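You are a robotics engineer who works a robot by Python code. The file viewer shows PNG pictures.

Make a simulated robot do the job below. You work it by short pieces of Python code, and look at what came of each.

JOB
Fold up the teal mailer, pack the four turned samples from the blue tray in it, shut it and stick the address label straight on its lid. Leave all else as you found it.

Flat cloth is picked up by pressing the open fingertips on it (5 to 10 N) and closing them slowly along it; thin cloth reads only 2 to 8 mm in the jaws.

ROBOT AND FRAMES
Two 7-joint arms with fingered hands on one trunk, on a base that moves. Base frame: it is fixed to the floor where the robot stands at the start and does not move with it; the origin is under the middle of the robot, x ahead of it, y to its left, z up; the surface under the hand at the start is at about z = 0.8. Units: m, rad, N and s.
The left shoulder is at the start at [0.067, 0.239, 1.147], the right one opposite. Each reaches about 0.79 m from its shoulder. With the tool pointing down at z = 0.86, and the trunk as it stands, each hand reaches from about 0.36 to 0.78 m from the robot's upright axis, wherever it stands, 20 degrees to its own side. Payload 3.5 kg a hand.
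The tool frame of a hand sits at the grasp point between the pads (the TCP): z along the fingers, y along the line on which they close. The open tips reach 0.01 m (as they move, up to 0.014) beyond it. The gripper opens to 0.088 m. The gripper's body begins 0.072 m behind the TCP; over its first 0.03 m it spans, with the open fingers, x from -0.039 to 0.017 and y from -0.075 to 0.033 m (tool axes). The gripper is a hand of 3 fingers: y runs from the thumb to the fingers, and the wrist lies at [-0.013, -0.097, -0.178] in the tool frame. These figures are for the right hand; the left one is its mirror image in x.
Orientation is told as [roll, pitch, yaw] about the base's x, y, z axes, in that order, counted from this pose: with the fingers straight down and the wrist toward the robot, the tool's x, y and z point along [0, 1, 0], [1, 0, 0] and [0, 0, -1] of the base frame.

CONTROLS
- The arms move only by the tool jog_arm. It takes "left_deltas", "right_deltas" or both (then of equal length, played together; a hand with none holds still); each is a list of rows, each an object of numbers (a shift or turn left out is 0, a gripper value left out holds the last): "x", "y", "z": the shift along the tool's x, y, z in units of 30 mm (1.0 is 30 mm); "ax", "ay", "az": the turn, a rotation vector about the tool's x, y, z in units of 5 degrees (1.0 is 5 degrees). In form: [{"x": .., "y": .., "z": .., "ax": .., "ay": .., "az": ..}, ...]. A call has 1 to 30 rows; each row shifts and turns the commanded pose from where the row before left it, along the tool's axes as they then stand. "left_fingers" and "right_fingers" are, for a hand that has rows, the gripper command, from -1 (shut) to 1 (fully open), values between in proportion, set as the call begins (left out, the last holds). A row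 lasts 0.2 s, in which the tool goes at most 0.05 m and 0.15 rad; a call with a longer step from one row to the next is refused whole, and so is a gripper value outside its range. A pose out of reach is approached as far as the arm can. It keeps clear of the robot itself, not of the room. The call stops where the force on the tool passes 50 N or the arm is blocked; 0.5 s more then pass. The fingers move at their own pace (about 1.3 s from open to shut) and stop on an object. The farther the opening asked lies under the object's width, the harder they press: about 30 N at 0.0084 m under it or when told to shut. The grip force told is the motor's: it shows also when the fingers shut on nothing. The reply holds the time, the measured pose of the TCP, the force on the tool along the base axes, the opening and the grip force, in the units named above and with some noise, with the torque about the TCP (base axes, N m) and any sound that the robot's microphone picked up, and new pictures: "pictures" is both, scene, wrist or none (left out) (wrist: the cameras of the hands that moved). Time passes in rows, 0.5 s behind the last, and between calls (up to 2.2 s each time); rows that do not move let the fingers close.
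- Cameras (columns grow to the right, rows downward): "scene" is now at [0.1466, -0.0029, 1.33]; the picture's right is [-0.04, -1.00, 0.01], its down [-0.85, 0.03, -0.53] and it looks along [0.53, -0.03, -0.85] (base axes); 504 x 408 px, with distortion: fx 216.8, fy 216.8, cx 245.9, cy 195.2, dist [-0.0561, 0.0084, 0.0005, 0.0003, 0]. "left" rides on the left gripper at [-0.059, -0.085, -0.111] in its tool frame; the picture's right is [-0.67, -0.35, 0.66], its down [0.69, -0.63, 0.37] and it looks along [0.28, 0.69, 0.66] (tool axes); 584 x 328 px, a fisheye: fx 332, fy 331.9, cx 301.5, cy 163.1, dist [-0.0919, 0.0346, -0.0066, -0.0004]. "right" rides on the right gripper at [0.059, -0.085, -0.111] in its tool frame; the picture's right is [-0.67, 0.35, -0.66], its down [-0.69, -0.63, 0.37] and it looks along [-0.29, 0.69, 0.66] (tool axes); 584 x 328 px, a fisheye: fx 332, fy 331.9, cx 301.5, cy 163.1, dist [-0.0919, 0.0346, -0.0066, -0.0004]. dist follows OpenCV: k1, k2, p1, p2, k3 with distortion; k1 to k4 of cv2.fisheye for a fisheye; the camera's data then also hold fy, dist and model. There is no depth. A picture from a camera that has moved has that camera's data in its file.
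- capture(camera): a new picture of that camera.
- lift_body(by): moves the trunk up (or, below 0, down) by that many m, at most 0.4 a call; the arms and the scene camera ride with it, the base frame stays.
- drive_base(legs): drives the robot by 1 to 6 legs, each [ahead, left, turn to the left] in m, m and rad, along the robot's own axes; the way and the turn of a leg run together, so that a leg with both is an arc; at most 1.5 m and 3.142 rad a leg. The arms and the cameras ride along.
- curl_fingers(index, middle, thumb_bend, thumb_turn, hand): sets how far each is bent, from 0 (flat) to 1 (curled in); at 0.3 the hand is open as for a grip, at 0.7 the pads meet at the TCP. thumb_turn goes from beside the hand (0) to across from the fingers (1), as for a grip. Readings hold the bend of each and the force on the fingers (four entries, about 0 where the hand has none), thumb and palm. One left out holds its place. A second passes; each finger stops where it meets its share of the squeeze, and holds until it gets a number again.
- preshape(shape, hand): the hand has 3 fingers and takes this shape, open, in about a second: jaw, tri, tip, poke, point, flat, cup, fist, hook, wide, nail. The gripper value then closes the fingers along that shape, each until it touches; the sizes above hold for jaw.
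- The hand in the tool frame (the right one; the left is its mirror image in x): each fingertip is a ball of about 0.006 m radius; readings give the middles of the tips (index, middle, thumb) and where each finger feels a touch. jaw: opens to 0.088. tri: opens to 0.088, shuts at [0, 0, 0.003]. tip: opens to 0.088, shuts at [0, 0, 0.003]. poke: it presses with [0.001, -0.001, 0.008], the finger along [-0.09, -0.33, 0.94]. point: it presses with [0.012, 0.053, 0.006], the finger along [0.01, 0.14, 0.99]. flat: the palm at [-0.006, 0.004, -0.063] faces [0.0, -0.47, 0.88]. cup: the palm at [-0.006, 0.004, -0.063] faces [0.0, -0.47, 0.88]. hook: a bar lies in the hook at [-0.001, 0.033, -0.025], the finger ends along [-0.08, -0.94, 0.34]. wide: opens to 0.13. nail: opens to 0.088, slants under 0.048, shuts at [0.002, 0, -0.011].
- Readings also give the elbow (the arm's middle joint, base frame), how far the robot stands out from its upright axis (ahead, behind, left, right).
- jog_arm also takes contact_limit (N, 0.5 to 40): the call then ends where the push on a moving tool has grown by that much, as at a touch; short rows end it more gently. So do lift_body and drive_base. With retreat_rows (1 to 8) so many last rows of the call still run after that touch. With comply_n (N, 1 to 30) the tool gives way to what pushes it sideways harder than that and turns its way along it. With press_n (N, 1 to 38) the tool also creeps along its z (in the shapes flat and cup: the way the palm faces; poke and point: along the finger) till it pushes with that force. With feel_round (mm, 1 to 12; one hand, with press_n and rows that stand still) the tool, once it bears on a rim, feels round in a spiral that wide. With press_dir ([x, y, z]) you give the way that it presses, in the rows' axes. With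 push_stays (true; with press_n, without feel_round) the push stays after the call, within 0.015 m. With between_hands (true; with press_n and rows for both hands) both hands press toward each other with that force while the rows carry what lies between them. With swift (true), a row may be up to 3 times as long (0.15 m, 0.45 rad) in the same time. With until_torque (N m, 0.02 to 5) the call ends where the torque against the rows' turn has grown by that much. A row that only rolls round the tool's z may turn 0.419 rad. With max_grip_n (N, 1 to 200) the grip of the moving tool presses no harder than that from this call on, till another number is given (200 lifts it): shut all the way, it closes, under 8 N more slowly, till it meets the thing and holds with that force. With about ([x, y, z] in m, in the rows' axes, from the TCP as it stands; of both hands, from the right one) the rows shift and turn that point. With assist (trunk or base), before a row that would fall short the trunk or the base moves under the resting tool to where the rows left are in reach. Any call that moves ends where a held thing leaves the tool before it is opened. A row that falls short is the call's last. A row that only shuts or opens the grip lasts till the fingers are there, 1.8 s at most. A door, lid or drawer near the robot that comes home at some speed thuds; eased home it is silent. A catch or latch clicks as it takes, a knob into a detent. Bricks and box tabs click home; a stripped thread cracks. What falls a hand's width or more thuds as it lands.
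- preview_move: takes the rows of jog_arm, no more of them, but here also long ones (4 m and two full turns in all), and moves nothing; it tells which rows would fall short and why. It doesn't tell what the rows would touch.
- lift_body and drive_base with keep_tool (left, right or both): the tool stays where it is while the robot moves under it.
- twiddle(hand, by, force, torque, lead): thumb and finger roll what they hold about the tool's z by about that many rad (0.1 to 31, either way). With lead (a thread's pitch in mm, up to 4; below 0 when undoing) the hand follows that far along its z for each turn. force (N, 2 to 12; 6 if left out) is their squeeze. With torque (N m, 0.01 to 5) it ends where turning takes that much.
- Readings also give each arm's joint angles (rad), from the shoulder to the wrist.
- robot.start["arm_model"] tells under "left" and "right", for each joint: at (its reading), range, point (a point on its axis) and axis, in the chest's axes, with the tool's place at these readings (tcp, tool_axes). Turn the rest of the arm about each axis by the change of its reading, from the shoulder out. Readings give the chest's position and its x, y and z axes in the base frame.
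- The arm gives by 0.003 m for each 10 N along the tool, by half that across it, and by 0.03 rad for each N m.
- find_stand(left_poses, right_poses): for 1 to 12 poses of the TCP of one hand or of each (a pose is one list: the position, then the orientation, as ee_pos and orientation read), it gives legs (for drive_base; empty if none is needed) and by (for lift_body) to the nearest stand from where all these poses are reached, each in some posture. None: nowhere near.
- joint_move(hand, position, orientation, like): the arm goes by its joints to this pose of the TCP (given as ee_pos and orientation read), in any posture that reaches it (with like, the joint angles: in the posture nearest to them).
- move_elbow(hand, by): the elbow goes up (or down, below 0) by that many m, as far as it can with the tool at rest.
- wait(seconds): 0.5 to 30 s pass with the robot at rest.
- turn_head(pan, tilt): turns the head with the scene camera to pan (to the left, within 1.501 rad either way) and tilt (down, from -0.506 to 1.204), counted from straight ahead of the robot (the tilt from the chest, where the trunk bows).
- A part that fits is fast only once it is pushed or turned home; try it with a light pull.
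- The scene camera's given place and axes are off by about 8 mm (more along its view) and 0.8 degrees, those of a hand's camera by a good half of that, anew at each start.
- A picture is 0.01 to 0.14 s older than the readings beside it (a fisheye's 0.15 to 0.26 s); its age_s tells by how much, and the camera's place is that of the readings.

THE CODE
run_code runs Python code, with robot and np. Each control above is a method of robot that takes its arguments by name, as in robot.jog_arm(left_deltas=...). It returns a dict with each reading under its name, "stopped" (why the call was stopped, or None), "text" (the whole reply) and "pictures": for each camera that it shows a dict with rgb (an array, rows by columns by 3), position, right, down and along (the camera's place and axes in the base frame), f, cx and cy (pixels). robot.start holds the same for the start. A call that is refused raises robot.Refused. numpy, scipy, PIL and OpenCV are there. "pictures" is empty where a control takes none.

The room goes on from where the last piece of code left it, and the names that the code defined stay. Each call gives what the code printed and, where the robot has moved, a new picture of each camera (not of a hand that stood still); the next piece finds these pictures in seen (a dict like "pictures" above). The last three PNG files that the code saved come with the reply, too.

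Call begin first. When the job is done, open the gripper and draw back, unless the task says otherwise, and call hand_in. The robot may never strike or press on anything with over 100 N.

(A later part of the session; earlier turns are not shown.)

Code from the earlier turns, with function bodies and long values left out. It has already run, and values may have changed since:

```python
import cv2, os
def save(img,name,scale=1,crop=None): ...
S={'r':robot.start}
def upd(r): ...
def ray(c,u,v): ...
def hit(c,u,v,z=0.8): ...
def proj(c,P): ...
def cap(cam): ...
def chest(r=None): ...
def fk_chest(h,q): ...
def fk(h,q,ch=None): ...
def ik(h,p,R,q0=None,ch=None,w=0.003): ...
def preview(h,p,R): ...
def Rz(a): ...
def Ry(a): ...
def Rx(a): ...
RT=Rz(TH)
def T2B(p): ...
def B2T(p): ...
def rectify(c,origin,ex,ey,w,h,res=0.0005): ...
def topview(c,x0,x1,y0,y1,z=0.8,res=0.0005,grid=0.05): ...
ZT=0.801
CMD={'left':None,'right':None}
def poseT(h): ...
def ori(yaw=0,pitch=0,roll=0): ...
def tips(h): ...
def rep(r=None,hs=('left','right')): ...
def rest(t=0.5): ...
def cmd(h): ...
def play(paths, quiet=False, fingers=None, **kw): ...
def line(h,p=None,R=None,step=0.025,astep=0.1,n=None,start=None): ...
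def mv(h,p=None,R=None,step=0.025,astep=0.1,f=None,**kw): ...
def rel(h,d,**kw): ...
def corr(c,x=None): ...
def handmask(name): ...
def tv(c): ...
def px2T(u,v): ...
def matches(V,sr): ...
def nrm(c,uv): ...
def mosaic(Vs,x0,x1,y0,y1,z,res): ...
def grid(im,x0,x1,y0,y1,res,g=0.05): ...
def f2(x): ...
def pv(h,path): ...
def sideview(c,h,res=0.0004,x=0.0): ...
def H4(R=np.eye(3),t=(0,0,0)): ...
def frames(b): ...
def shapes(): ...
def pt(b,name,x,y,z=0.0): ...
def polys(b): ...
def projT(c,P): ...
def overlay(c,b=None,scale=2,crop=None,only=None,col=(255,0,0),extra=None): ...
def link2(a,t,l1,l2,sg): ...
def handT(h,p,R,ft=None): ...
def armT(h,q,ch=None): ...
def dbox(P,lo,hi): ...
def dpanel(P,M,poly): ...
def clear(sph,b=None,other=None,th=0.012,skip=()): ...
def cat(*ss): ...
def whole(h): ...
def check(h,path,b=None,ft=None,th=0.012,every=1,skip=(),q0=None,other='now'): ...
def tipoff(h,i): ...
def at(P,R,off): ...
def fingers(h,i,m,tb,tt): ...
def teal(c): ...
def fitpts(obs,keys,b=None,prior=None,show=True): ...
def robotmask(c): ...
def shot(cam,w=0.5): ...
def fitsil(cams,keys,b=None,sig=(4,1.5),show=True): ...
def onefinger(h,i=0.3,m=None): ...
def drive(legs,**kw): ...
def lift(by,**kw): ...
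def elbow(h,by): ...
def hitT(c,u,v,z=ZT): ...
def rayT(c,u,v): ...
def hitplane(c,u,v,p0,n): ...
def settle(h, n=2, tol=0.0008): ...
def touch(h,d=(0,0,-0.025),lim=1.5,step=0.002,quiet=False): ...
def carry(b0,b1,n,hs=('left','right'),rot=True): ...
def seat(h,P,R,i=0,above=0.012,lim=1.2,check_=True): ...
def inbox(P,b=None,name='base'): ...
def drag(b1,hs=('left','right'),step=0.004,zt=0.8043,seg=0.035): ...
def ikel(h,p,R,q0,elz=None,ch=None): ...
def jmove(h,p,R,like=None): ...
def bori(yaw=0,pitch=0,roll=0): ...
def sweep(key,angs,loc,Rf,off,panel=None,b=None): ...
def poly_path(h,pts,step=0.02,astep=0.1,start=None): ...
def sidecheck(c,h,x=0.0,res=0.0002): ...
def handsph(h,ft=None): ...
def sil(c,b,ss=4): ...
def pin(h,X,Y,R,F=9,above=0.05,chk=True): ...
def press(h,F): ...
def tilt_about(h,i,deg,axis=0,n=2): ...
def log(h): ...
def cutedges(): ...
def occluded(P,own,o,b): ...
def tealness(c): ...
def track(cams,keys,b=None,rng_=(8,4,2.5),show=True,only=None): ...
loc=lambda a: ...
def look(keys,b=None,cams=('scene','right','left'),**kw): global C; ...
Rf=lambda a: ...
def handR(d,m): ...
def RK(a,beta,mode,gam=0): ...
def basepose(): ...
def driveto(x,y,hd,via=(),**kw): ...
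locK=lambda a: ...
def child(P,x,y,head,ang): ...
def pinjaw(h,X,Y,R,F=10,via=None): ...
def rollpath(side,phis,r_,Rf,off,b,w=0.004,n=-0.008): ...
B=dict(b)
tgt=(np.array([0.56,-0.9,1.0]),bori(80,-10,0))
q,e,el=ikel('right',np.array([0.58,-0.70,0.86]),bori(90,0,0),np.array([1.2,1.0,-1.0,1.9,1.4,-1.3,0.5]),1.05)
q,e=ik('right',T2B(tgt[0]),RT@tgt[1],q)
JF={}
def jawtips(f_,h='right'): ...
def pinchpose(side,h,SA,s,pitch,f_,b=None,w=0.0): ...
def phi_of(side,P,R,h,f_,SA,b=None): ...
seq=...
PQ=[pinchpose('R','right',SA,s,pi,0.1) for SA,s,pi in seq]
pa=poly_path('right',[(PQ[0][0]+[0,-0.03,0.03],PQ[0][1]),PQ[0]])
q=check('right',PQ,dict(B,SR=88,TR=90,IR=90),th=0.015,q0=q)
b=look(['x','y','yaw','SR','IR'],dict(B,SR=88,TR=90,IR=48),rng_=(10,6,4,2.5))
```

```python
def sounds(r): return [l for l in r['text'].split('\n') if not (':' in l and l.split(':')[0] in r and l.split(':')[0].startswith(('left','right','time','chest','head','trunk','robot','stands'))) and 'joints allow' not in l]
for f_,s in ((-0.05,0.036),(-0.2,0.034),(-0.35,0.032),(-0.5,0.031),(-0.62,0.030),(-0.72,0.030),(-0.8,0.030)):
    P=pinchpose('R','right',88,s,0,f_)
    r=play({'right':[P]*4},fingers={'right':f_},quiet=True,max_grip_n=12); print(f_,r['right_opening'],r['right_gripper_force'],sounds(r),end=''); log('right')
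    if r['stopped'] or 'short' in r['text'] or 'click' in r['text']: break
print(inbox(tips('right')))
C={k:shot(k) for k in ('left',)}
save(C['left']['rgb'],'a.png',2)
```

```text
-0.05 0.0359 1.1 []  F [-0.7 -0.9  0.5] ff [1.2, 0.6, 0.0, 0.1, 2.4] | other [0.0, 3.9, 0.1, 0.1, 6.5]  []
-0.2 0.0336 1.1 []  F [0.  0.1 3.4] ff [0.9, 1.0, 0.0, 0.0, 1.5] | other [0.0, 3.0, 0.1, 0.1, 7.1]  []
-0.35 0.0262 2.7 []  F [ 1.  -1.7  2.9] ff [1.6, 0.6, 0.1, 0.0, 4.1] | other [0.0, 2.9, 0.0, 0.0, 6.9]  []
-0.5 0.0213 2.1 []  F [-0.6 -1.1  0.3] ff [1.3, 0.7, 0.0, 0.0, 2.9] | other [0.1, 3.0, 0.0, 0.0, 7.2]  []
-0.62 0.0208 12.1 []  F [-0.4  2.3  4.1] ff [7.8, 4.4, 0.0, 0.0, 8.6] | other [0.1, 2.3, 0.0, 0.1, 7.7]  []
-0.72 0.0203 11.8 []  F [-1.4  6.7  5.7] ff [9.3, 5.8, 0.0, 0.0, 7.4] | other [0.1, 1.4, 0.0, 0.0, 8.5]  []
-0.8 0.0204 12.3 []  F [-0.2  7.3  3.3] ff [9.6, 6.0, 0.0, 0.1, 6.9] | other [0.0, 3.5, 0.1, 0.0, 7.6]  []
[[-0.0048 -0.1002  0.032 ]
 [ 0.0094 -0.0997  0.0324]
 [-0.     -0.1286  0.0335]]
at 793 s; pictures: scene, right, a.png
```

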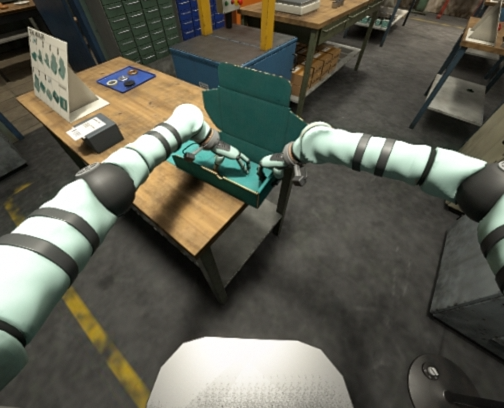

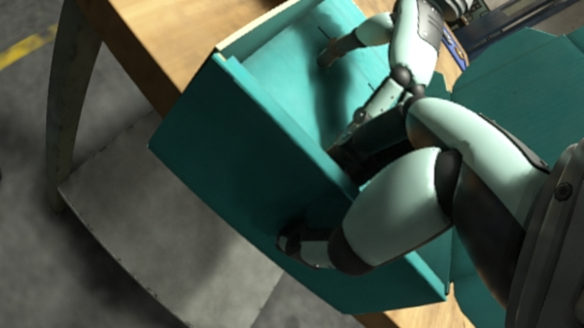

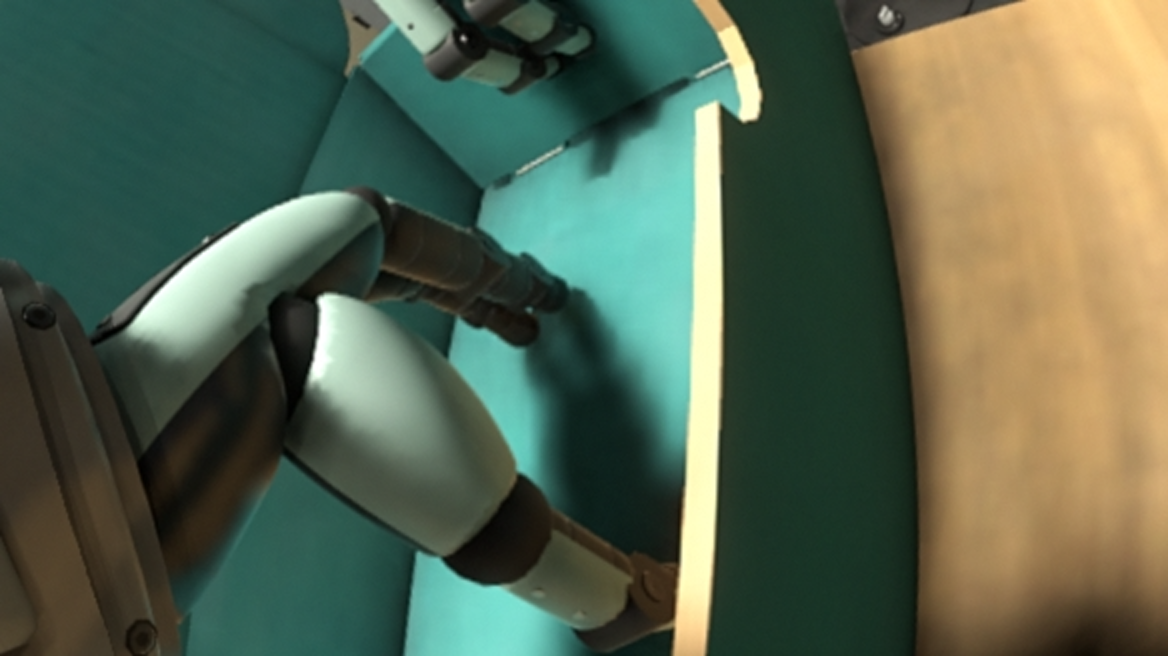

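```python
p,R=cmd('right')
r=play({'right':line('right',p+frames(B)['base'][:3,1]*0.003+[0,0,0.002],n=3)+[(p+frames(B)['base'][:3,1]*0.003+[0,0,0.002],R)]*2},quiet=True); print(r['right_opening'],r['right_gripper_force'],sounds(r),end=''); log('right')
for g in (16,21):
    r=play({'right':[cmd('right')]*5},fingers={'right':-1},quiet=True,max_grip_n=g); print(g,r['right_opening'],r['right_gripper_force'],sounds(r),end=''); log('right')
    if 'click' in r['text'] or r['right_opening']<0.015: break
print(inbox(tips('right')))
c=shot('left'); save(c['rgb'],'a.png',4,crop=(160,0,400,140))
```

```text
0.0194 12.2 []  F [ 0.1  3.3 -0.5] ff [6.8, 4.0, 0.1, 0.0, 8.4] | other [0.0, 4.8, 0.0, 0.0, 6.1]  []
16 0.0177 15.9 []  F [1.1 2.3 2.5] ff [10.1, 5.8, 0.0, 0.0, 13.4] | other [0.0, 3.3, 0.0, 0.1, 7.3]  []
21 0.0171 20.9 []  F [0.2 1.5 2. ] ff [12.4, 6.8, 0.0, 0.0, 17.8] | other [0.0, 3.8, 0.0, 0.0, 6.5]  []
[[-0.0055 -0.0996  0.0325]
 [ 0.0077 -0.1001  0.0324]
 [-0.0022 -0.128   0.0325]]
at 799 s; pictures: scene, right, a.png
```

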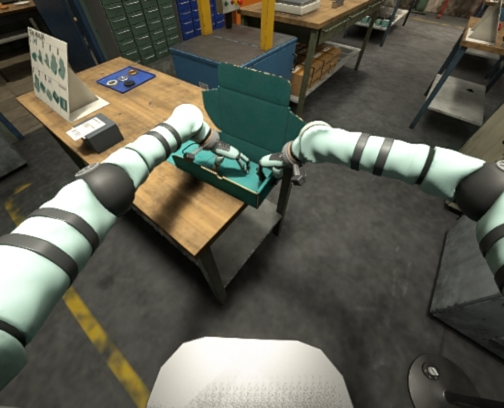

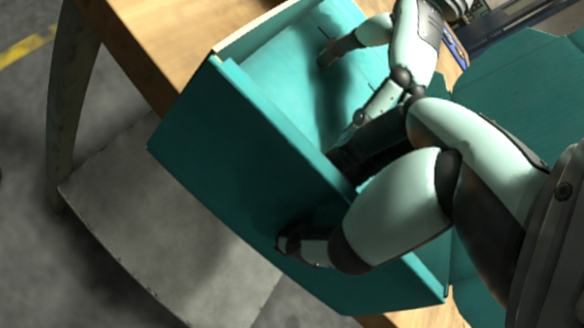

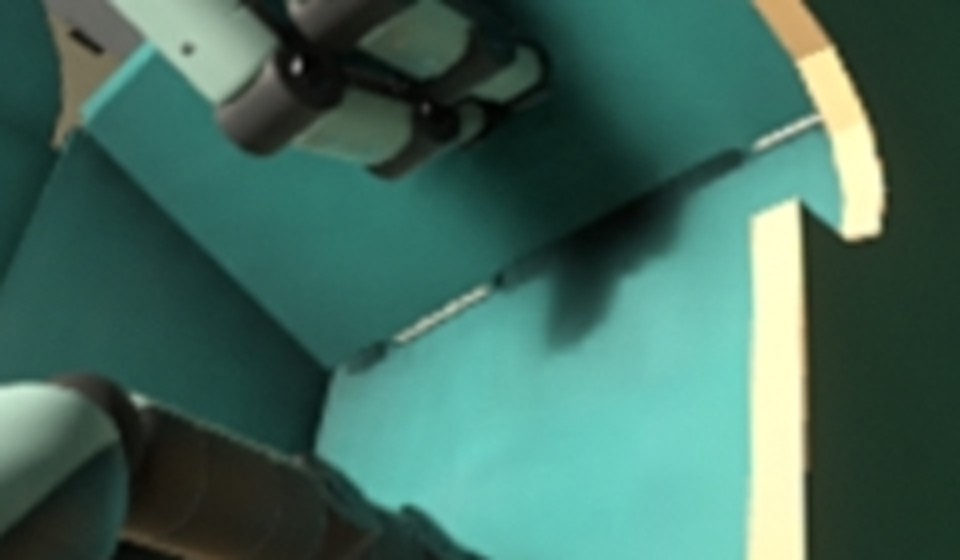

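```python
cr=shot('right',0)
for u,v in ((395,345),(490,290),(755,153),(335,368)):
    print(inbox(hitT(c,u/4+160-0.4,v/4-0.4,ZT+0.003)))
b=dict(B,SR=89,TR=90,IR=82)
save(np.hstack([cv2.resize(cr['rgb'][20:140,170:290],None,fx=6,fy=6,interpolation=cv2.INTER_CUBIC),overlay(cr,b,scale=6,crop=(170,20,290,140))]),'a.png')
save(overlay(c,b,scale=5,crop=(160,0,400,140)),'b.png')
```

```text
[ 0.0552 -0.0936  0.0016]
[ 0.03   -0.0941  0.0016]
[-0.0273 -0.0942  0.0016]
[ 0.0742 -0.097   0.0016]
at 801 s; pictures: a.png, b.png
```

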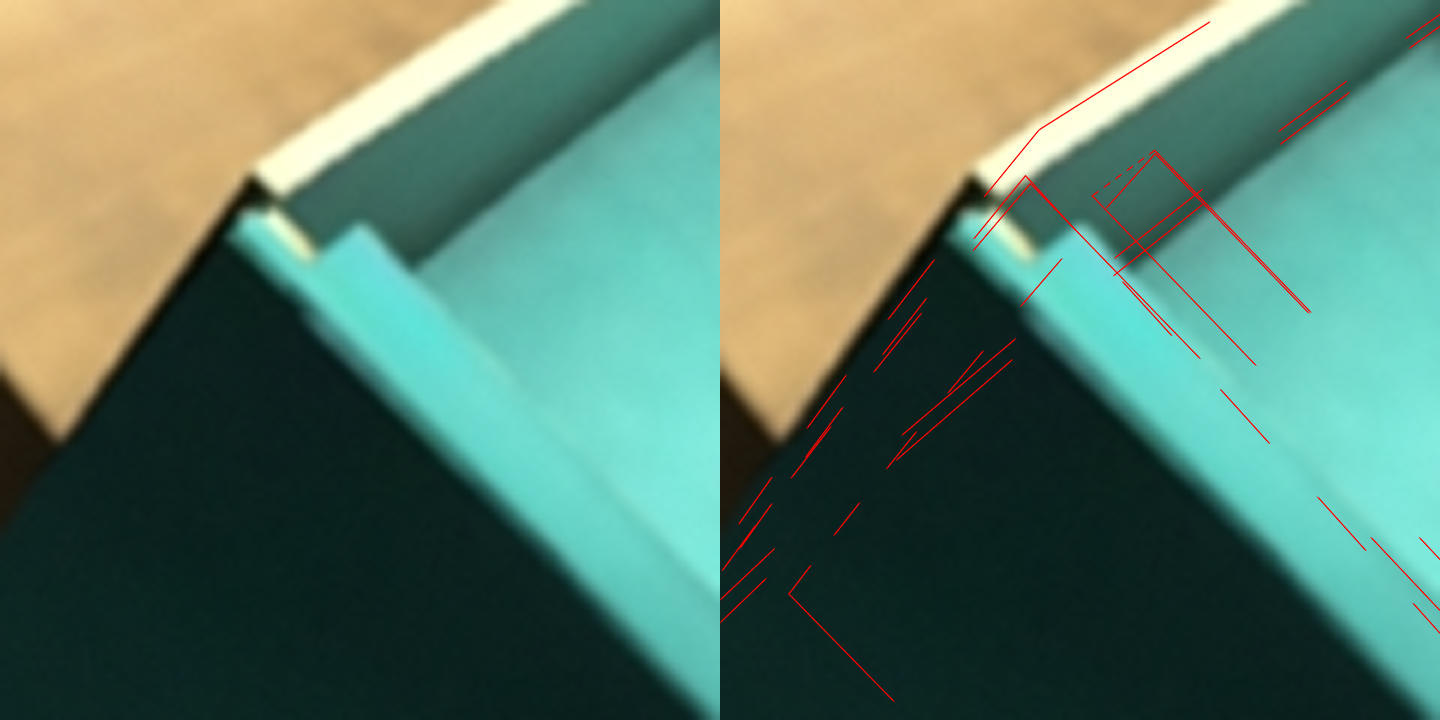

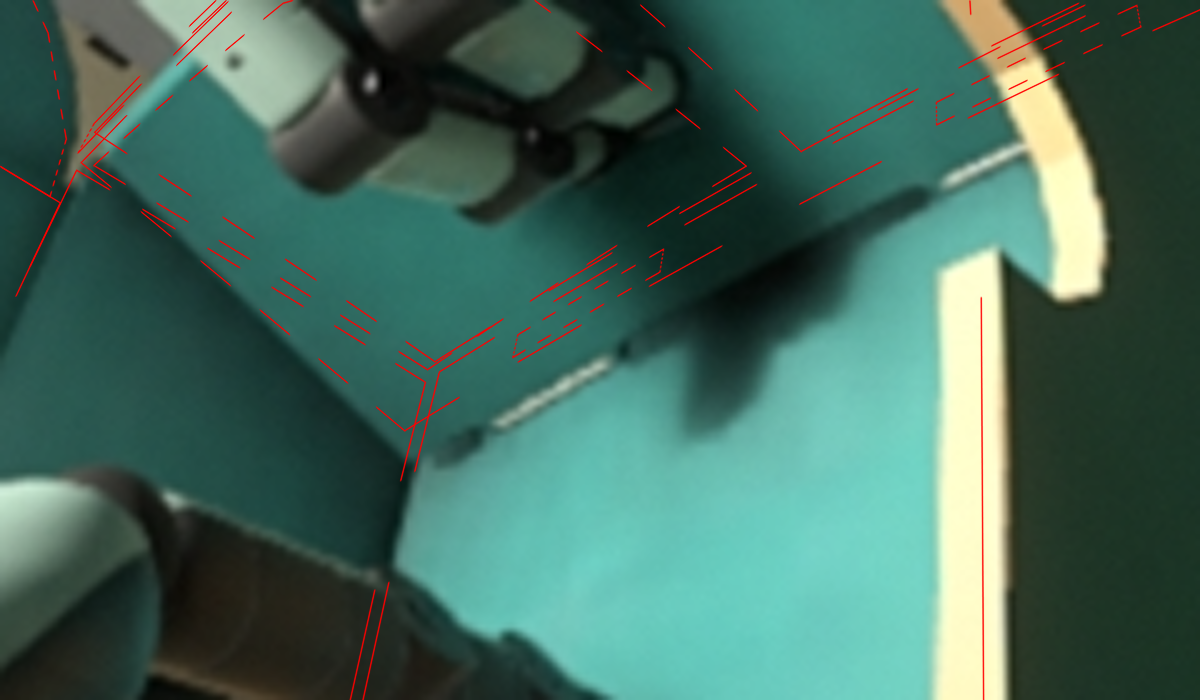

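```python
T_=tips('right')[2]; R=cmd('right')[1]; ey=frames(B)['base'][:3,1]
def thumbat(P,f_,R,h='right'): return at(P,R,jawtips(f_,h)[2])
Tt=T_-ey*0.0015
r=play({'right':[thumbat(Tt,-0.25,R)]*5},fingers={'right':-0.25},quiet=True,max_grip_n=12); print(r['right_opening'],end=''); log('right')
T2=Tt-[0,0,0.016]
P=thumbat(T2,-0.25,R)
r=play({'right':line('right',*P,step=0.002)+[P]*2},quiet=True,contact_limit=5); print(r['right_opening'],inbox(tips('right')),end=''); log('right')
c=shot('left'); save(c['rgb'],'a.png',4,crop=(160,0,400,140))
```

```text
0.037  F [ 1.1 -1.6 -0.4] ff [0.0, 0.4, 0.0, 0.0, 1.8] | other [0.0, 3.8, 0.0, 0.0, 6.7]  []
t=805.8 stop=stopped in row 2 (right hand): the force on the tool changed by as much as was asked; the commanded pose now lies on the row's line, as far along as the tool got
 right: p=[ 0.5888 -0.6986  0.8374] ypr=[94.5 -0.2  0.1] F=[-0.5 -2.   2.2] ff=[0.3, 0.4, 0.1, 0.0, 2.4, 0.0] open=0.0299 g=3.1
  !left_touch: [-, -, [-0.0032, -0.0513, 0.0071]]
  !right_touch: [[0.0054, 0.0163, 0.0064], [-0.0092, 0.0177, 0.0049], [-0.0001, -0.0169, 0.002]]
0.0299 [[-0.0072 -0.0848  0.0326]
 [ 0.0069 -0.0861  0.0317]
 [-0.003  -0.1281  0.0321]]  F [-0.5 -2.   2.2] ff [0.3, 0.4, 0.1, 0.0, 2.4] | other [0.0, 0.1, 0.1, 0.1, 3.2] stopped in row 2 (right hand): the force on the tool changed by as much as was asked; the commanded pose now lies on the row's line, as far along as the tool got []
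at 807 s; pictures: scene, right, a.png
```

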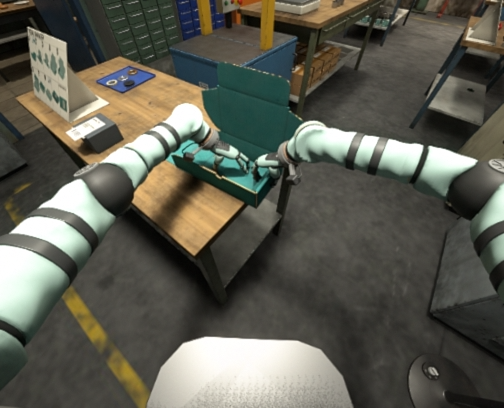

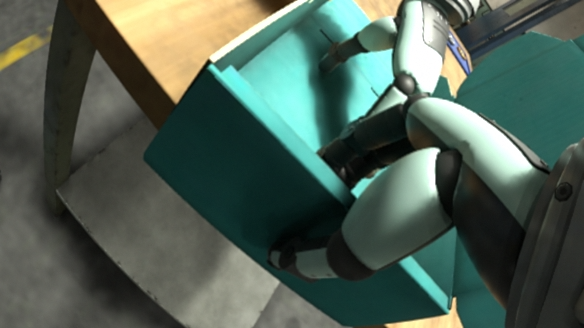

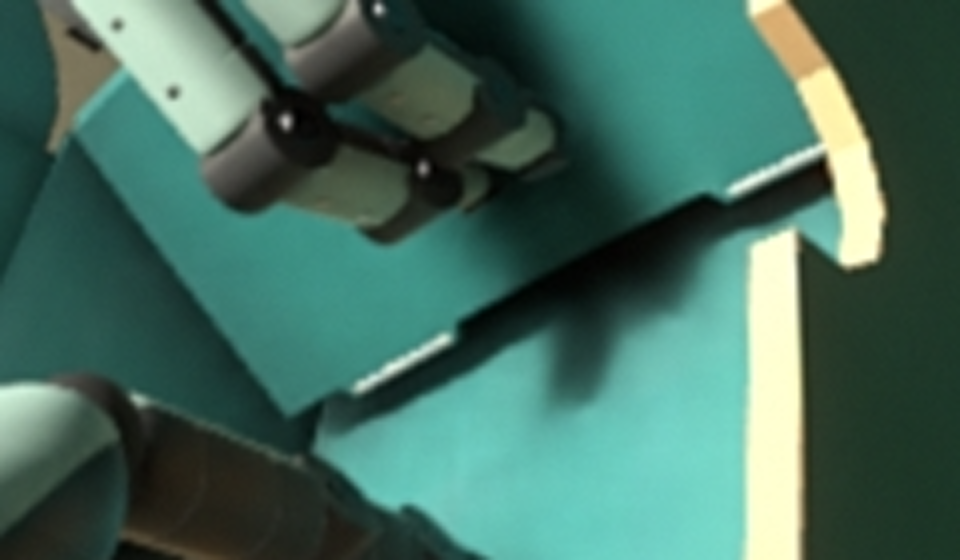

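```python
CMD['left']=None; press('left',9)
T2=T2-ey*0.001; P=thumbat(T2,-0.25,R)
for k in (0.5,1):
    p0=cmd('right')[0]; pp=p0+(P[0]-p0)*k
    r=play({'right':line('right',pp,P[1],step=0.002)+[(pp,P[1])]*2},quiet=True); print(r['right_opening'],inbox(tips('right')).round(4).tolist(),end=''); log('right')
for f_ in (-0.4,-0.55,-0.7):
    r=play({'right':[thumbat(T2,f_,R)]*4},fingers={'right':f_},quiet=True,max_grip_n=16); print(f_,r['right_opening'],r['right_gripper_force'],sounds(r),end=''); log('right')
    if 'click' in r['text'] or r['right_gripper_force']>14: break
print(inbox(tips('right')))
c=shot('left'); save(c['rgb'],'a.png',4,crop=(160,0,400,140))
```

```text
t=810.3 stop=None
 left: p=[ 0.578  -0.5741  0.8101] ypr=[-51.6  -1.5   0.3] F=[-1.5 -0.7  7.7] ff=[0.1, 2.7, 0.1, 0.0, 5.0, 0.1] open=0.0771 g=0.0
  !left_touch: [-, [0.0074, 0.0526, 0.0088], [-0.004, -0.0508, 0.0059]]
  !right_touch: [-, [-0.0093, 0.0181, 0.006], [0.0004, -0.0171, 0.0032]]
0.0316 [[-0.0074, -0.0843, 0.0228], [0.0073, -0.0842, 0.0228], [-0.0017, -0.1269, 0.0242]]  F [-0.1 -1.7  0.8] ff [0.6, 0.5, 0.1, 0.0, 2.7] | other [0.0, 2.8, 0.0, 0.0, 5.7]  []
0.0321 [[-0.0066, -0.085, 0.0162], [0.0074, -0.0843, 0.0166], [-0.0014, -0.1289, 0.0169]]  F [0.8 0.4 0.8] ff [0.3, 0.6, 0.1, 0.0, 0.4] | other [0.1, 3.2, 0.0, 0.0, 5.7]  []
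-0.4 0.0265 3.1 []  F [-0.9 -1.1 -0.5] ff [0.9, 0.7, 0.1, 0.1, 2.2] | other [0.0, 1.8, 0.0, 0.0, 6.6]  []
-0.55 0.0232 11.3 []  F [-1.   2.4 -0.2] ff [6.4, 4.6, 0.0, 0.0, 8.5] | other [0.1, 2.8, 0.0, 0.0, 6.3]  []
-0.7 0.0209 16.6 []  F [-1.3  6.   0.8] ff [10.2, 5.8, 0.0, 0.0, 9.8] | other [0.1, 1.5, 0.1, 0.0, 7.4]  []
[[-0.0076 -0.0983  0.0158]
 [ 0.0077 -0.0986  0.0158]
 [-0.002  -0.1266  0.0175]]
at 818 s; pictures: scene, right, a.png
```

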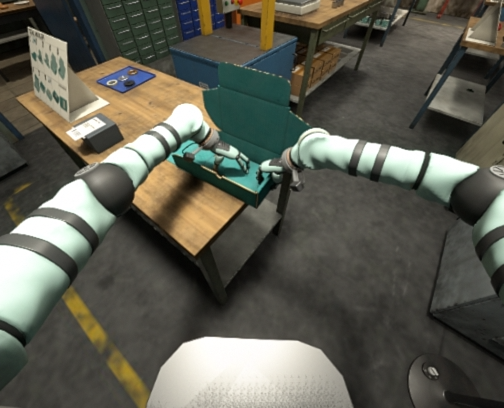

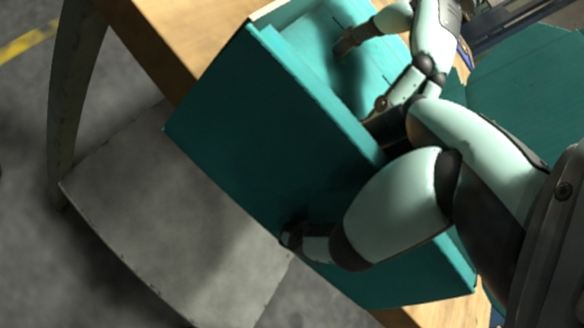

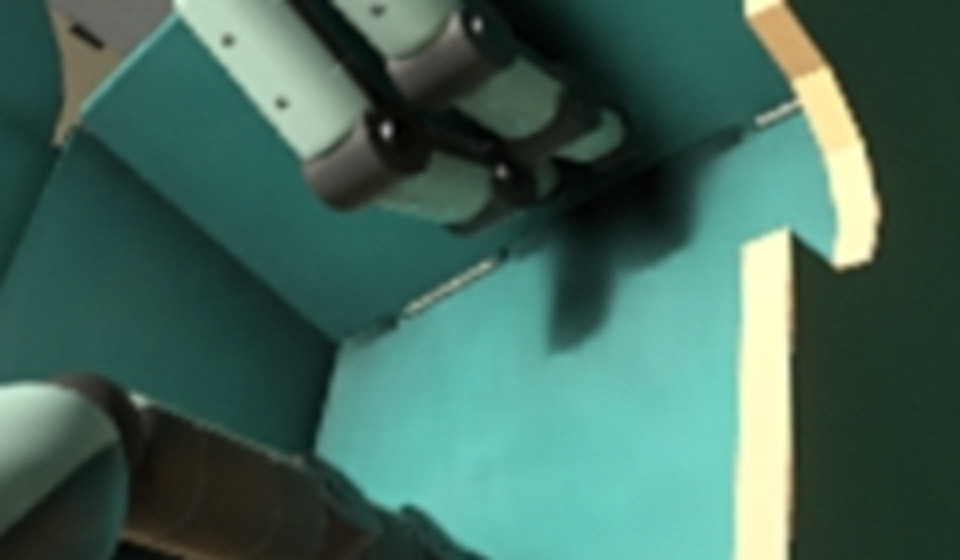

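```python
p,R=cmd('right'); P=(p+ey*0.002+[0,0,0.001],R)
for g in (16,19,22,25,28):
    r=play({'right':[P]*5},fingers={'right':-1},quiet=True,max_grip_n=g); print(g,r['right_opening'],r['right_gripper_force'],sounds(r),end=''); log('right')
    if 'click' in r['text'] or r['right_opening']<0.013: break
print(inbox(tips('right')))
c=shot('left'); save(c['rgb'],'a.png',4,crop=(160,0,400,140))
```

```text
16 0.017 16.4 []  F [-0.2  0.4 -0.3] ff [7.0, 3.9, 0.1, 0.1, 11.1] | other [0.0, 3.0, 0.0, 0.0, 6.1]  []
19 0.0126 19.1 []  F [-0.9 -3.3 -0.1] ff [6.8, 3.3, 0.0, 0.0, 13.7] | other [0.0, 4.9, 0.0, 0.0, 3.8]  []
[[-0.0048 -0.1086  0.0189]
 [ 0.0079 -0.1081  0.0179]
 [ 0.0003 -0.1258  0.0186]]
at 824 s; pictures: scene, right, a.png
```

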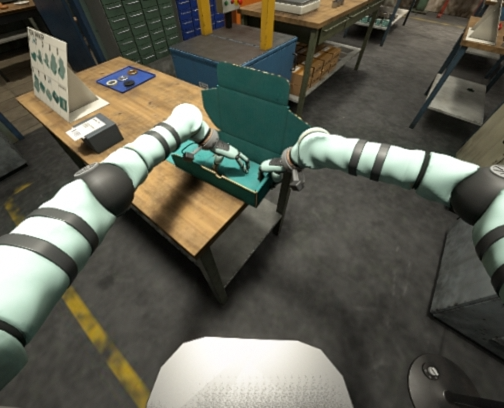

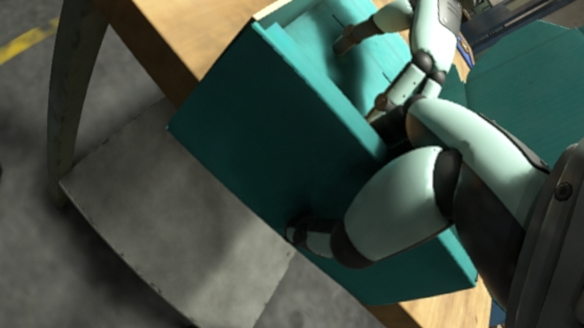

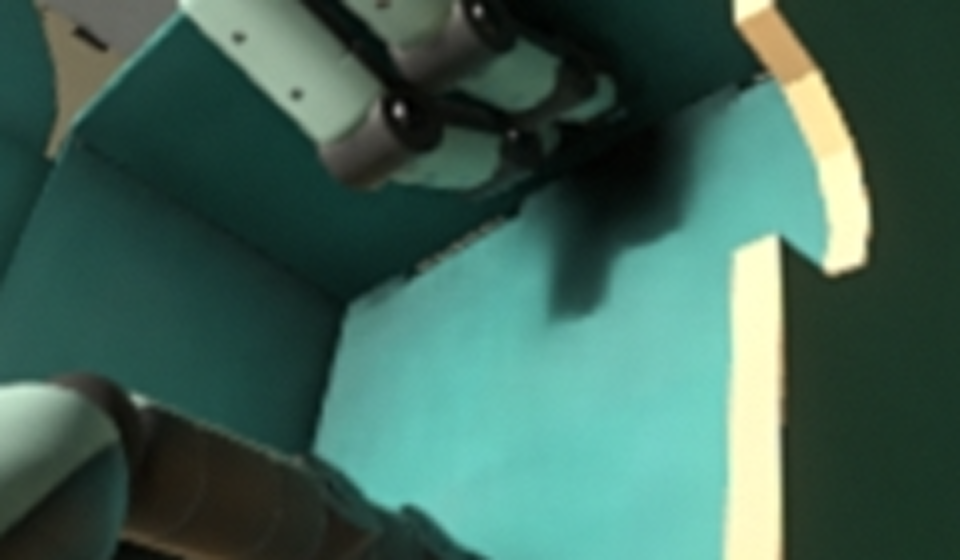

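```python
print([l for l in r['text'].split('\n')][-8:])
p,R=cmd('right')
r=play({'right':[(p,R)]*5},fingers={'right':-0.45},quiet=True); print(r['right_opening'],sounds(r),end=''); log('right')
c=shot('left'); save(c['rgb'],'a.png',4,crop=(160,0,400,140))
```

```text
['right_elbow: [0.8635, -0.8792, 1.0674]', "right joints allow a turn about the tool's z of: [2.094, -1.047]", 'trunk travel left (down, up): [-0.203, 0.252]', 'robot x, y, heading: [0.3699, -0.9398, 0.888]', 'stands out: [0.704, 0.238, 0.319, 0.415]', 'chest position: [0.3859, -0.9211, 1.1243]', 'chest axes: [[0.6195, 0.7662, -0.1707], [-0.7775, 0.6289, 0.0006], [0.1078, 0.1324, 0.9853]]', 'head pan, tilt: [0.051, 0.75]']
0.0239 ['heard: click, click']  F [ 0.2 -0.6 -0.4] ff [0.0, 0.0, 0.0, 0.1, 0.0] | other [0.0, 3.7, 0.0, 0.0, 4.4]  ['heard: click, click']
at 829 s; pictures: scene, right, a.png
```

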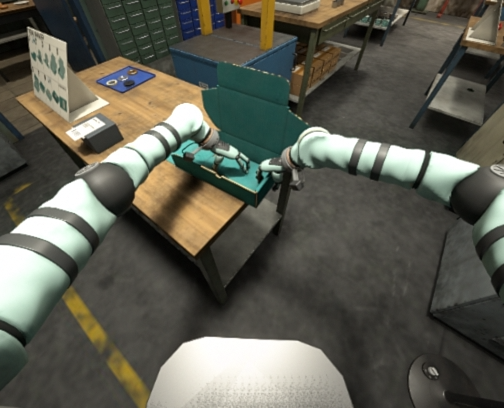

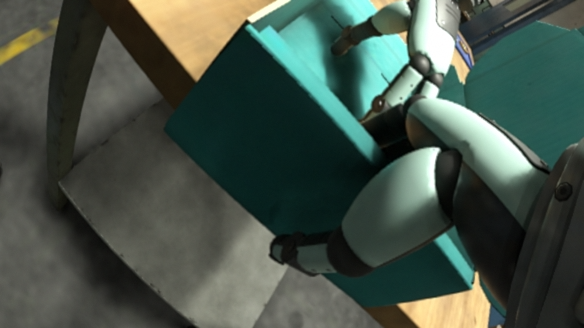

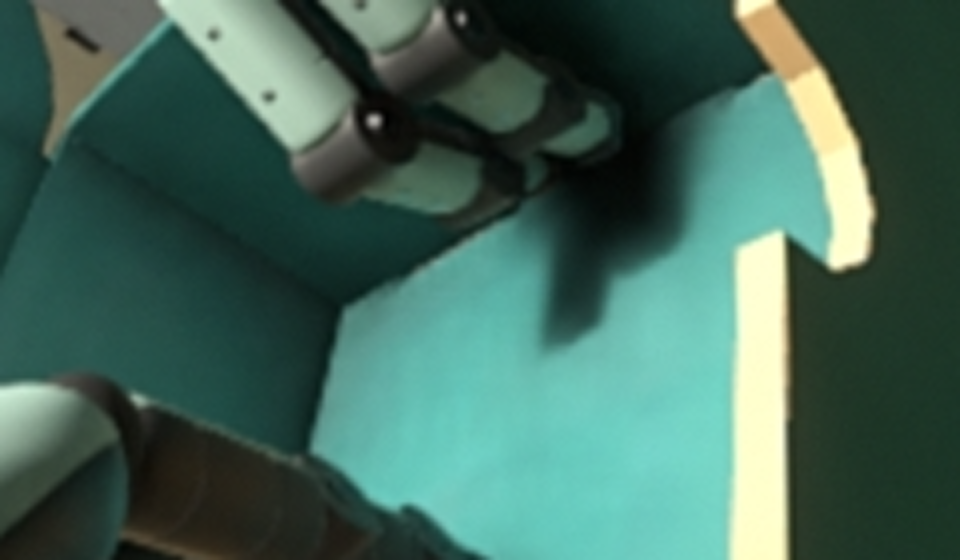

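```python
rel('left',[0,0,0.03],step=0.01,quiet=True); rel('left',[-0.04,0.03,0.12],quiet=True)
B=dict(B,SR=90,TR=90,IR=90,KR=90,FR=90,F=90,K=89)
B=look(['x','y','yaw','K','F'],B,cams=('scene','left'))
print(inbox(tips('right')))
p,R=cmd('right'); P=(p+[0,0,0.012],R)
play({'right':line('right',*P,step=0.004)},quiet=True)
r=play({'right':[P]*6},fingers={'right':-1},quiet=True,max_grip_n=9); print(r['right_opening'],end=''); log('right')
b1=dict(B,x=0.555,y=-0.50)
path=carry(B,b1,20,('right',)); check('right',path['right'],None,th=0.03,every=4,skip=('table',)); print(pv('right',path['right']))
```

```text
{'x': 0.586, 'y': -0.5928, 'yaw': 4.4, 'K': 89.0, 'F': 87.2} | DL:4/0.1 DR:11/0.6 F:48/0.5 FL:24/0.3 FR:2/0.5 IL:19/0.2 IR:6/0.2 KL:21/0.2 SL:18/0.1 SR:6/0.4 Tuck:42/0.2 base:11/0.2
[[-0.0086 -0.096   0.0175]
 [ 0.0054 -0.0968  0.0173]
 [-0.0037 -0.1325  0.0171]]
0.005  F [0.2 0.3 0.3] ff [4.7, 3.7, 0.0, 0.0, 8.8] | other [0.0, 0.0, 0.0, 0.0, 0.2]  []
right ikerr 0.0 q [ 1.49  0.42 -1.33  1.07  1.72 -0.87  0.11] {}
every row is in reach
at 838 s; pictures: scene, right, left
```

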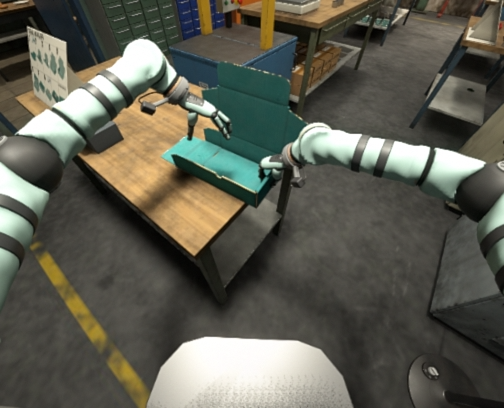

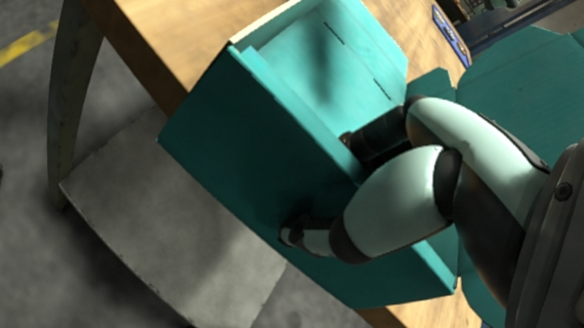

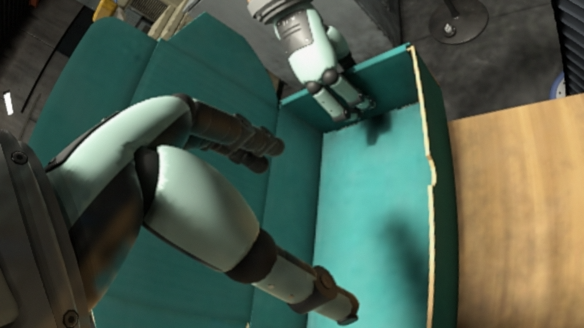

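```python
mv('left',[0.36,-0.5,1.03],bori(-20,0,0),quiet=True)
b1=dict(B,x=0.54,y=-0.50,yaw=25)
path=carry(B,b1,24,('right',)); print(pv('right',path['right']))
r=play({'right':path['right']+path['right'][-1:]*2},max_grip_n=14)
B=look(['x','y','yaw','K','F'],b1,rng_=(20,12,8,4,2.5))
save(overlay(C['scene'],B,scale=3,crop=(100,30,400,280)),'b.png')
```

```text
every row is in reach
t=846.3 stop=None
 right: p=[ 0.5858 -0.6069  0.8336] ypr=[114.5   0.2  -0.1] F=[0.7 1.1 0. ] ff=[9.1, 5.1, 0.0, 0.0, 13.8, 0.0] open=0.005 g=13.6
  !right_touch: [[0.005, 0.0042, 0.0032], [-0.0077, 0.0029, 0.0031], [-0.0004, -0.006, 0.0017]]
{'x': 0.5588, 'y': -0.4993, 'yaw': 15.7, 'K': 88.4, 'F': 85.4} | DL:26/0.4 DR:3/0.2 F:47/0.1 FL:26/0.3 FR:17/0.8 IL:37/0.2 IR:2/0.1 KL:24/0.3 KR:8/0.5 SL:27/0.1 SR:14/0.2 Tuck:43/0.3 base:5/0.1
at 847 s; pictures: scene, right, left, b.png
```

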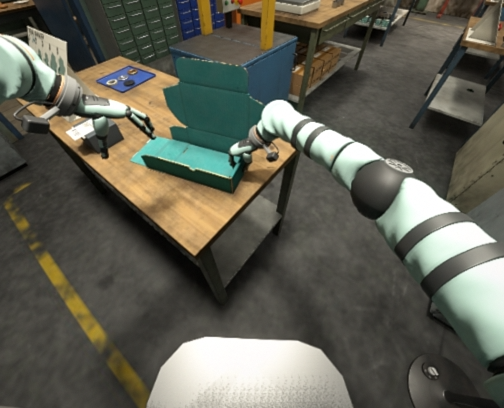

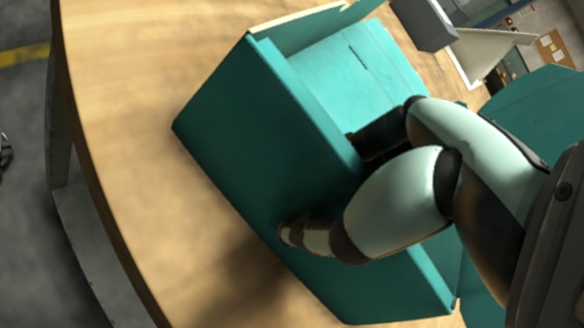

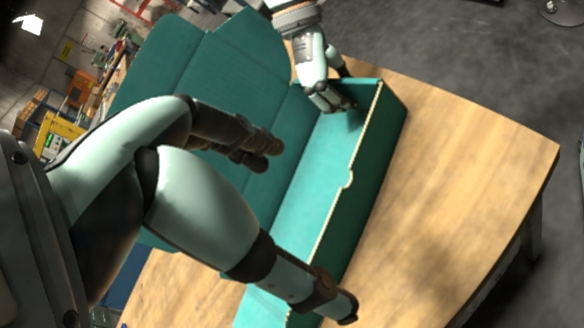

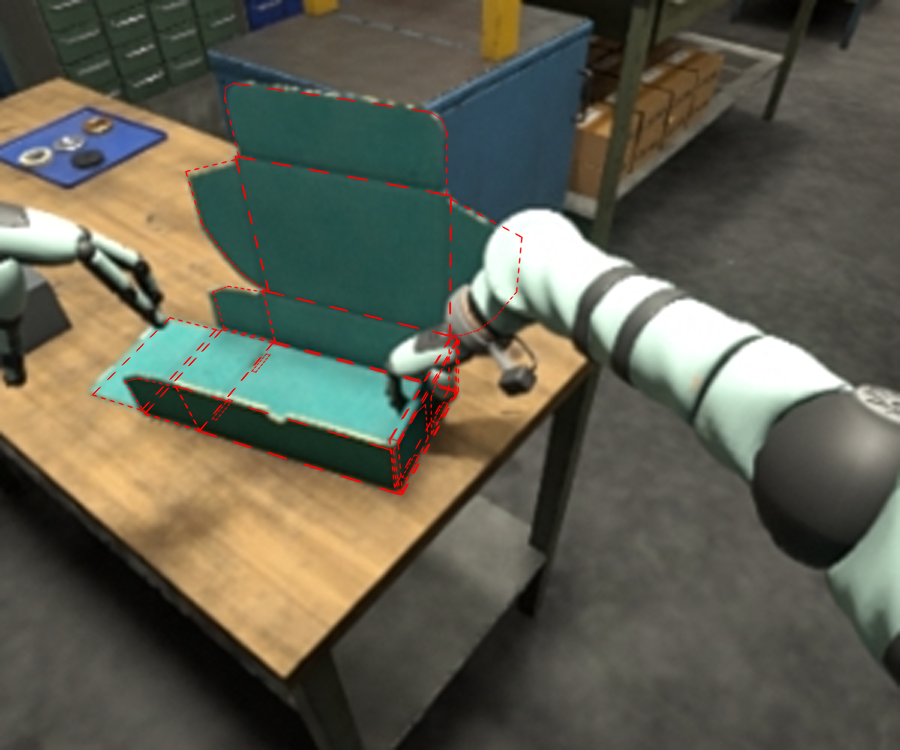

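```python
play({'right':[cmd('right')]*4},fingers={'right':-0.4},quiet=True); rel('right',[0,0,0.075],step=0.012,quiet=True)
mv('right',cmd('right')[0]+[-0.02,-0.02,0.01],bori(40,0,0),f=1.0,quiet=True)
B=look(['x','y','yaw','K','F'],B)
Rk=bori(-26,0,0); Pk=pt(B,'base',-0.006,-0.1165); Pk[2]=ZT+0.056
pa=poly_path('right',[(Pk+[0,0,0.06],Rk),(Pk,Rk)])
q=check('right',pa,B,every=2,th=0.02); print(pv('right',pa))
```

```text
{'x': 0.5607, 'y': -0.4956, 'yaw': 16.3, 'K': 88.9, 'F': 83.7} | DL:11/0.5 DR:3/0.5 F:64/0.3 FL:24/0.4 FR:9/0.4 IL:20/0.2 IR:11/0.3 KL:22/0.3 SL:22/0.2 SR:7/0.2 Tuck:49/0.2 base:21/0.1
right ikerr 0.0001 q [ 1.77 -0.06 -1.73  0.48  1.78 -1.66  2.29] {'SR': (1, 'index2', 14), 'TR': (2, 'index2', 14), 'IR': (8, 'thumb2', 14), 'FR': (15, 'thumb2', 14), 'KR': (5, 'index2', 14)}
every row is in reach
at 855 s; pictures: scene, right
```

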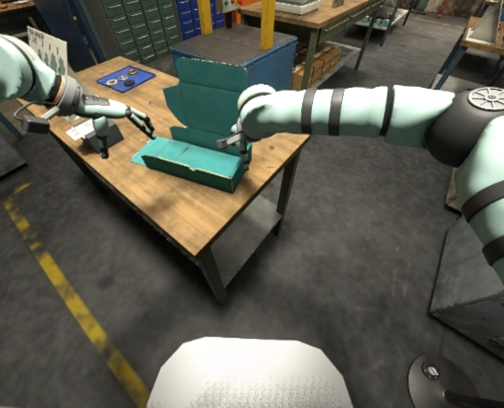

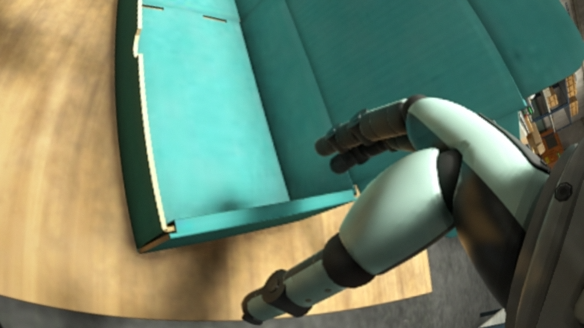

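```python
mv('right',[0.47,-0.76,1.0],bori(20,0,0),quiet=True); mv('left',[0.28,-0.52,1.05],quiet=True)
driveto(0.0,-0.78,22,via=[(0.0,-1.0,22)]); upd(robot.turn_head(pan=0.0,tilt=0.75))
B=look(['x','y','yaw','K','F'],B)
Rk=bori(-26,0,0); Pk=pt(B,'base',-0.006,-0.1185); Pk[2]=ZT+0.056
pa=poly_path('right',[(Pk+[0,0,0.06],Rk),(Pk,Rk)])
q=check('right',pa,B,every=2,th=0.02); print(pv('right',pa)); rep()
```

```text
base [-0.0039 -0.7809] 22.8 None
{'x': 0.5567, 'y': -0.4945, 'yaw': 15.7, 'K': 88.1, 'F': 87.0} | DL:12/0.6 DR:9/0.1 F:41/0.2 FL:67/0.4 IL:33/0.2 IR:26/0.3 KL:38/0.3 SL:50/0.1 SR:1/0.1 Tuck:42/0.2 base:20/0.2
right ikerr 0.0 q [ 1.82  0.5  -1.83  1.36  1.6  -1.5   2.42] {'SR': (3, 'index2', 12), 'TR': (4, 'index2', 12), 'IR': (6, 'thumb2', 12), 'FR': (13, 'thumb2', 12), 'KR': (6, 'index2', 12)}
every row is in reach
t=867.0 stop=None
 left: p=[ 0.2848 -0.3478  1.047 ] ypr=[-28.2  -0.3  -0.1] F=[-0.3 -0.  -0.1] ff=[0.0, 0.0, 0.1, 0.0, 0.1, 0.1] open=0.0872 g=0.0
 right: p=[ 0.4191 -0.6255  0.999 ] ypr=[23.3 -0.2 -0.1] F=[-0.2  0.5 -0.6] ff=[0.0, 0.0, 0.0, 0.0, 0.0, 0.0] open=0.0802 g=0.1
at 868 s; pictures: scene, right, left
```

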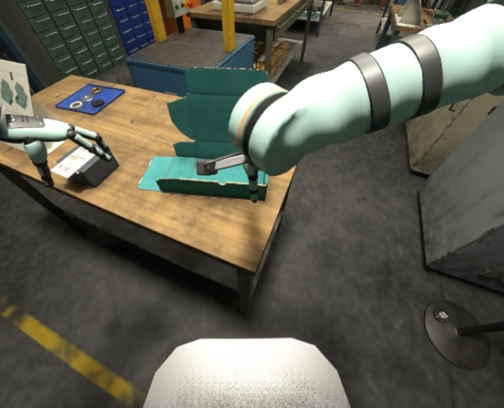

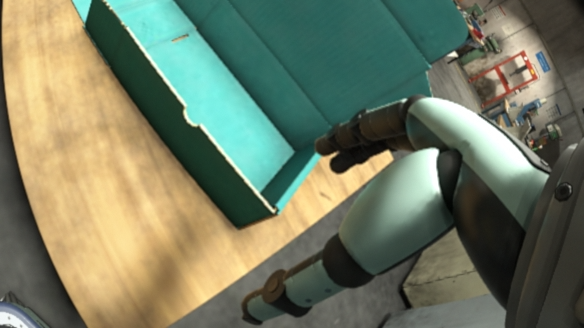

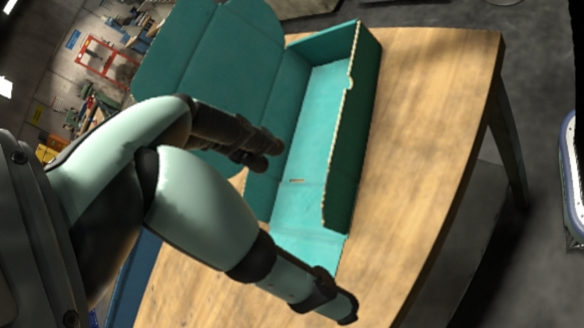

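```python
mv('left',[0.22,-0.12,1.08],ori(10,0,0),quiet=True)
play({'right':line('right',Pk+[0,0,0.05],Rk)},quiet=True)
B=look(['x','y','yaw','K','F'],B,cams=('scene','right'))
Rk=bori(-27,0,0); Pk=pt(B,'base',-0.006,-0.119); Pk[2]=ZT+0.056
mv('right',Pk+[0,0,0.04],Rk,quiet=True); r=mv('right',Pk,Rk,step=0.005,contact_limit=3); print(inbox(tips('right')))
mv('right',None,bori(-17,0,0),astep=0.03,quiet=True); log('right')
def turnbox(b1,h='right',n=None):
    global B
    n=n or int(max(abs(b1['yaw']-B['yaw'])/1.5,np.hypot(b1['x']-B['x'],b1['y']-B['y'])/0.005,2))
    path=carry(B,b1,n,(h,))[h]; r=play({h:path+path[-1:]},quiet=True); log(h)
    B=look(['x','y','yaw'],b1,cams=('scene',h),rng_=(20,12,8,4,2.5)); print(inbox(tips(h)).round(3).tolist())
turnbox(dict(B,x=0.53,y=-0.485,yaw=41))
save(overlay(C['scene'],B,scale=3,crop=(100,30,400,280)),'b.png')
```

```text
{'x': 0.5593, 'y': -0.4956, 'yaw': 15.9, 'K': 88.4, 'F': 84.3} | DL:17/0.3 DR:6/0.2 F:24/0.2 FL:24/0.5 IL:26/0.3 IR:13/0.3 KL:24/0.3 SL:18/0.1 Tuck:27/0.2 base:9/0.2
t=878.9 stop=None
 right: p=[ 0.5871 -0.6097  0.8578] ypr=[-11.    0.2   0.1] F=[ 0.6 -0.2  0.4] ff=[0.1, 0.0, 0.0, 0.1, 0.1, 0.0] open=0.0802 g=0.0
[[ 0.0419 -0.1341  0.0527]
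 [ 0.0362 -0.1474  0.0518]
 [-0.0488 -0.0947  0.0546]]
  F [ 0.8 -0.  -0.7] ff [0.5, 0.0, 0.0, 0.0, 0.6] | other [0.0, 0.0, 0.1, 0.1, 0.1]  []
  F [ 0.   0.4 -1.2] ff [0.2, 0.1, 0.1, 0.0, 0.4] | other [0.1, 0.0, 0.0, 0.1, 0.0]  []
{'x': 0.5255, 'y': -0.4862, 'yaw': 43.0} | DL:15/0.2 DR:9/0.4 F:25/0.1 FL:24/0.4 IL:24/0.5 IR:10/0.3 KL:24/0.2 SL:18/0.1 SR:1/0.8 Tuck:33/0.2 base:16/0.2
[[0.044, -0.13, 0.053], [0.04, -0.143, 0.051], [-0.047, -0.104, 0.054]]
at 885 s; pictures: scene, right, left, b.png
```

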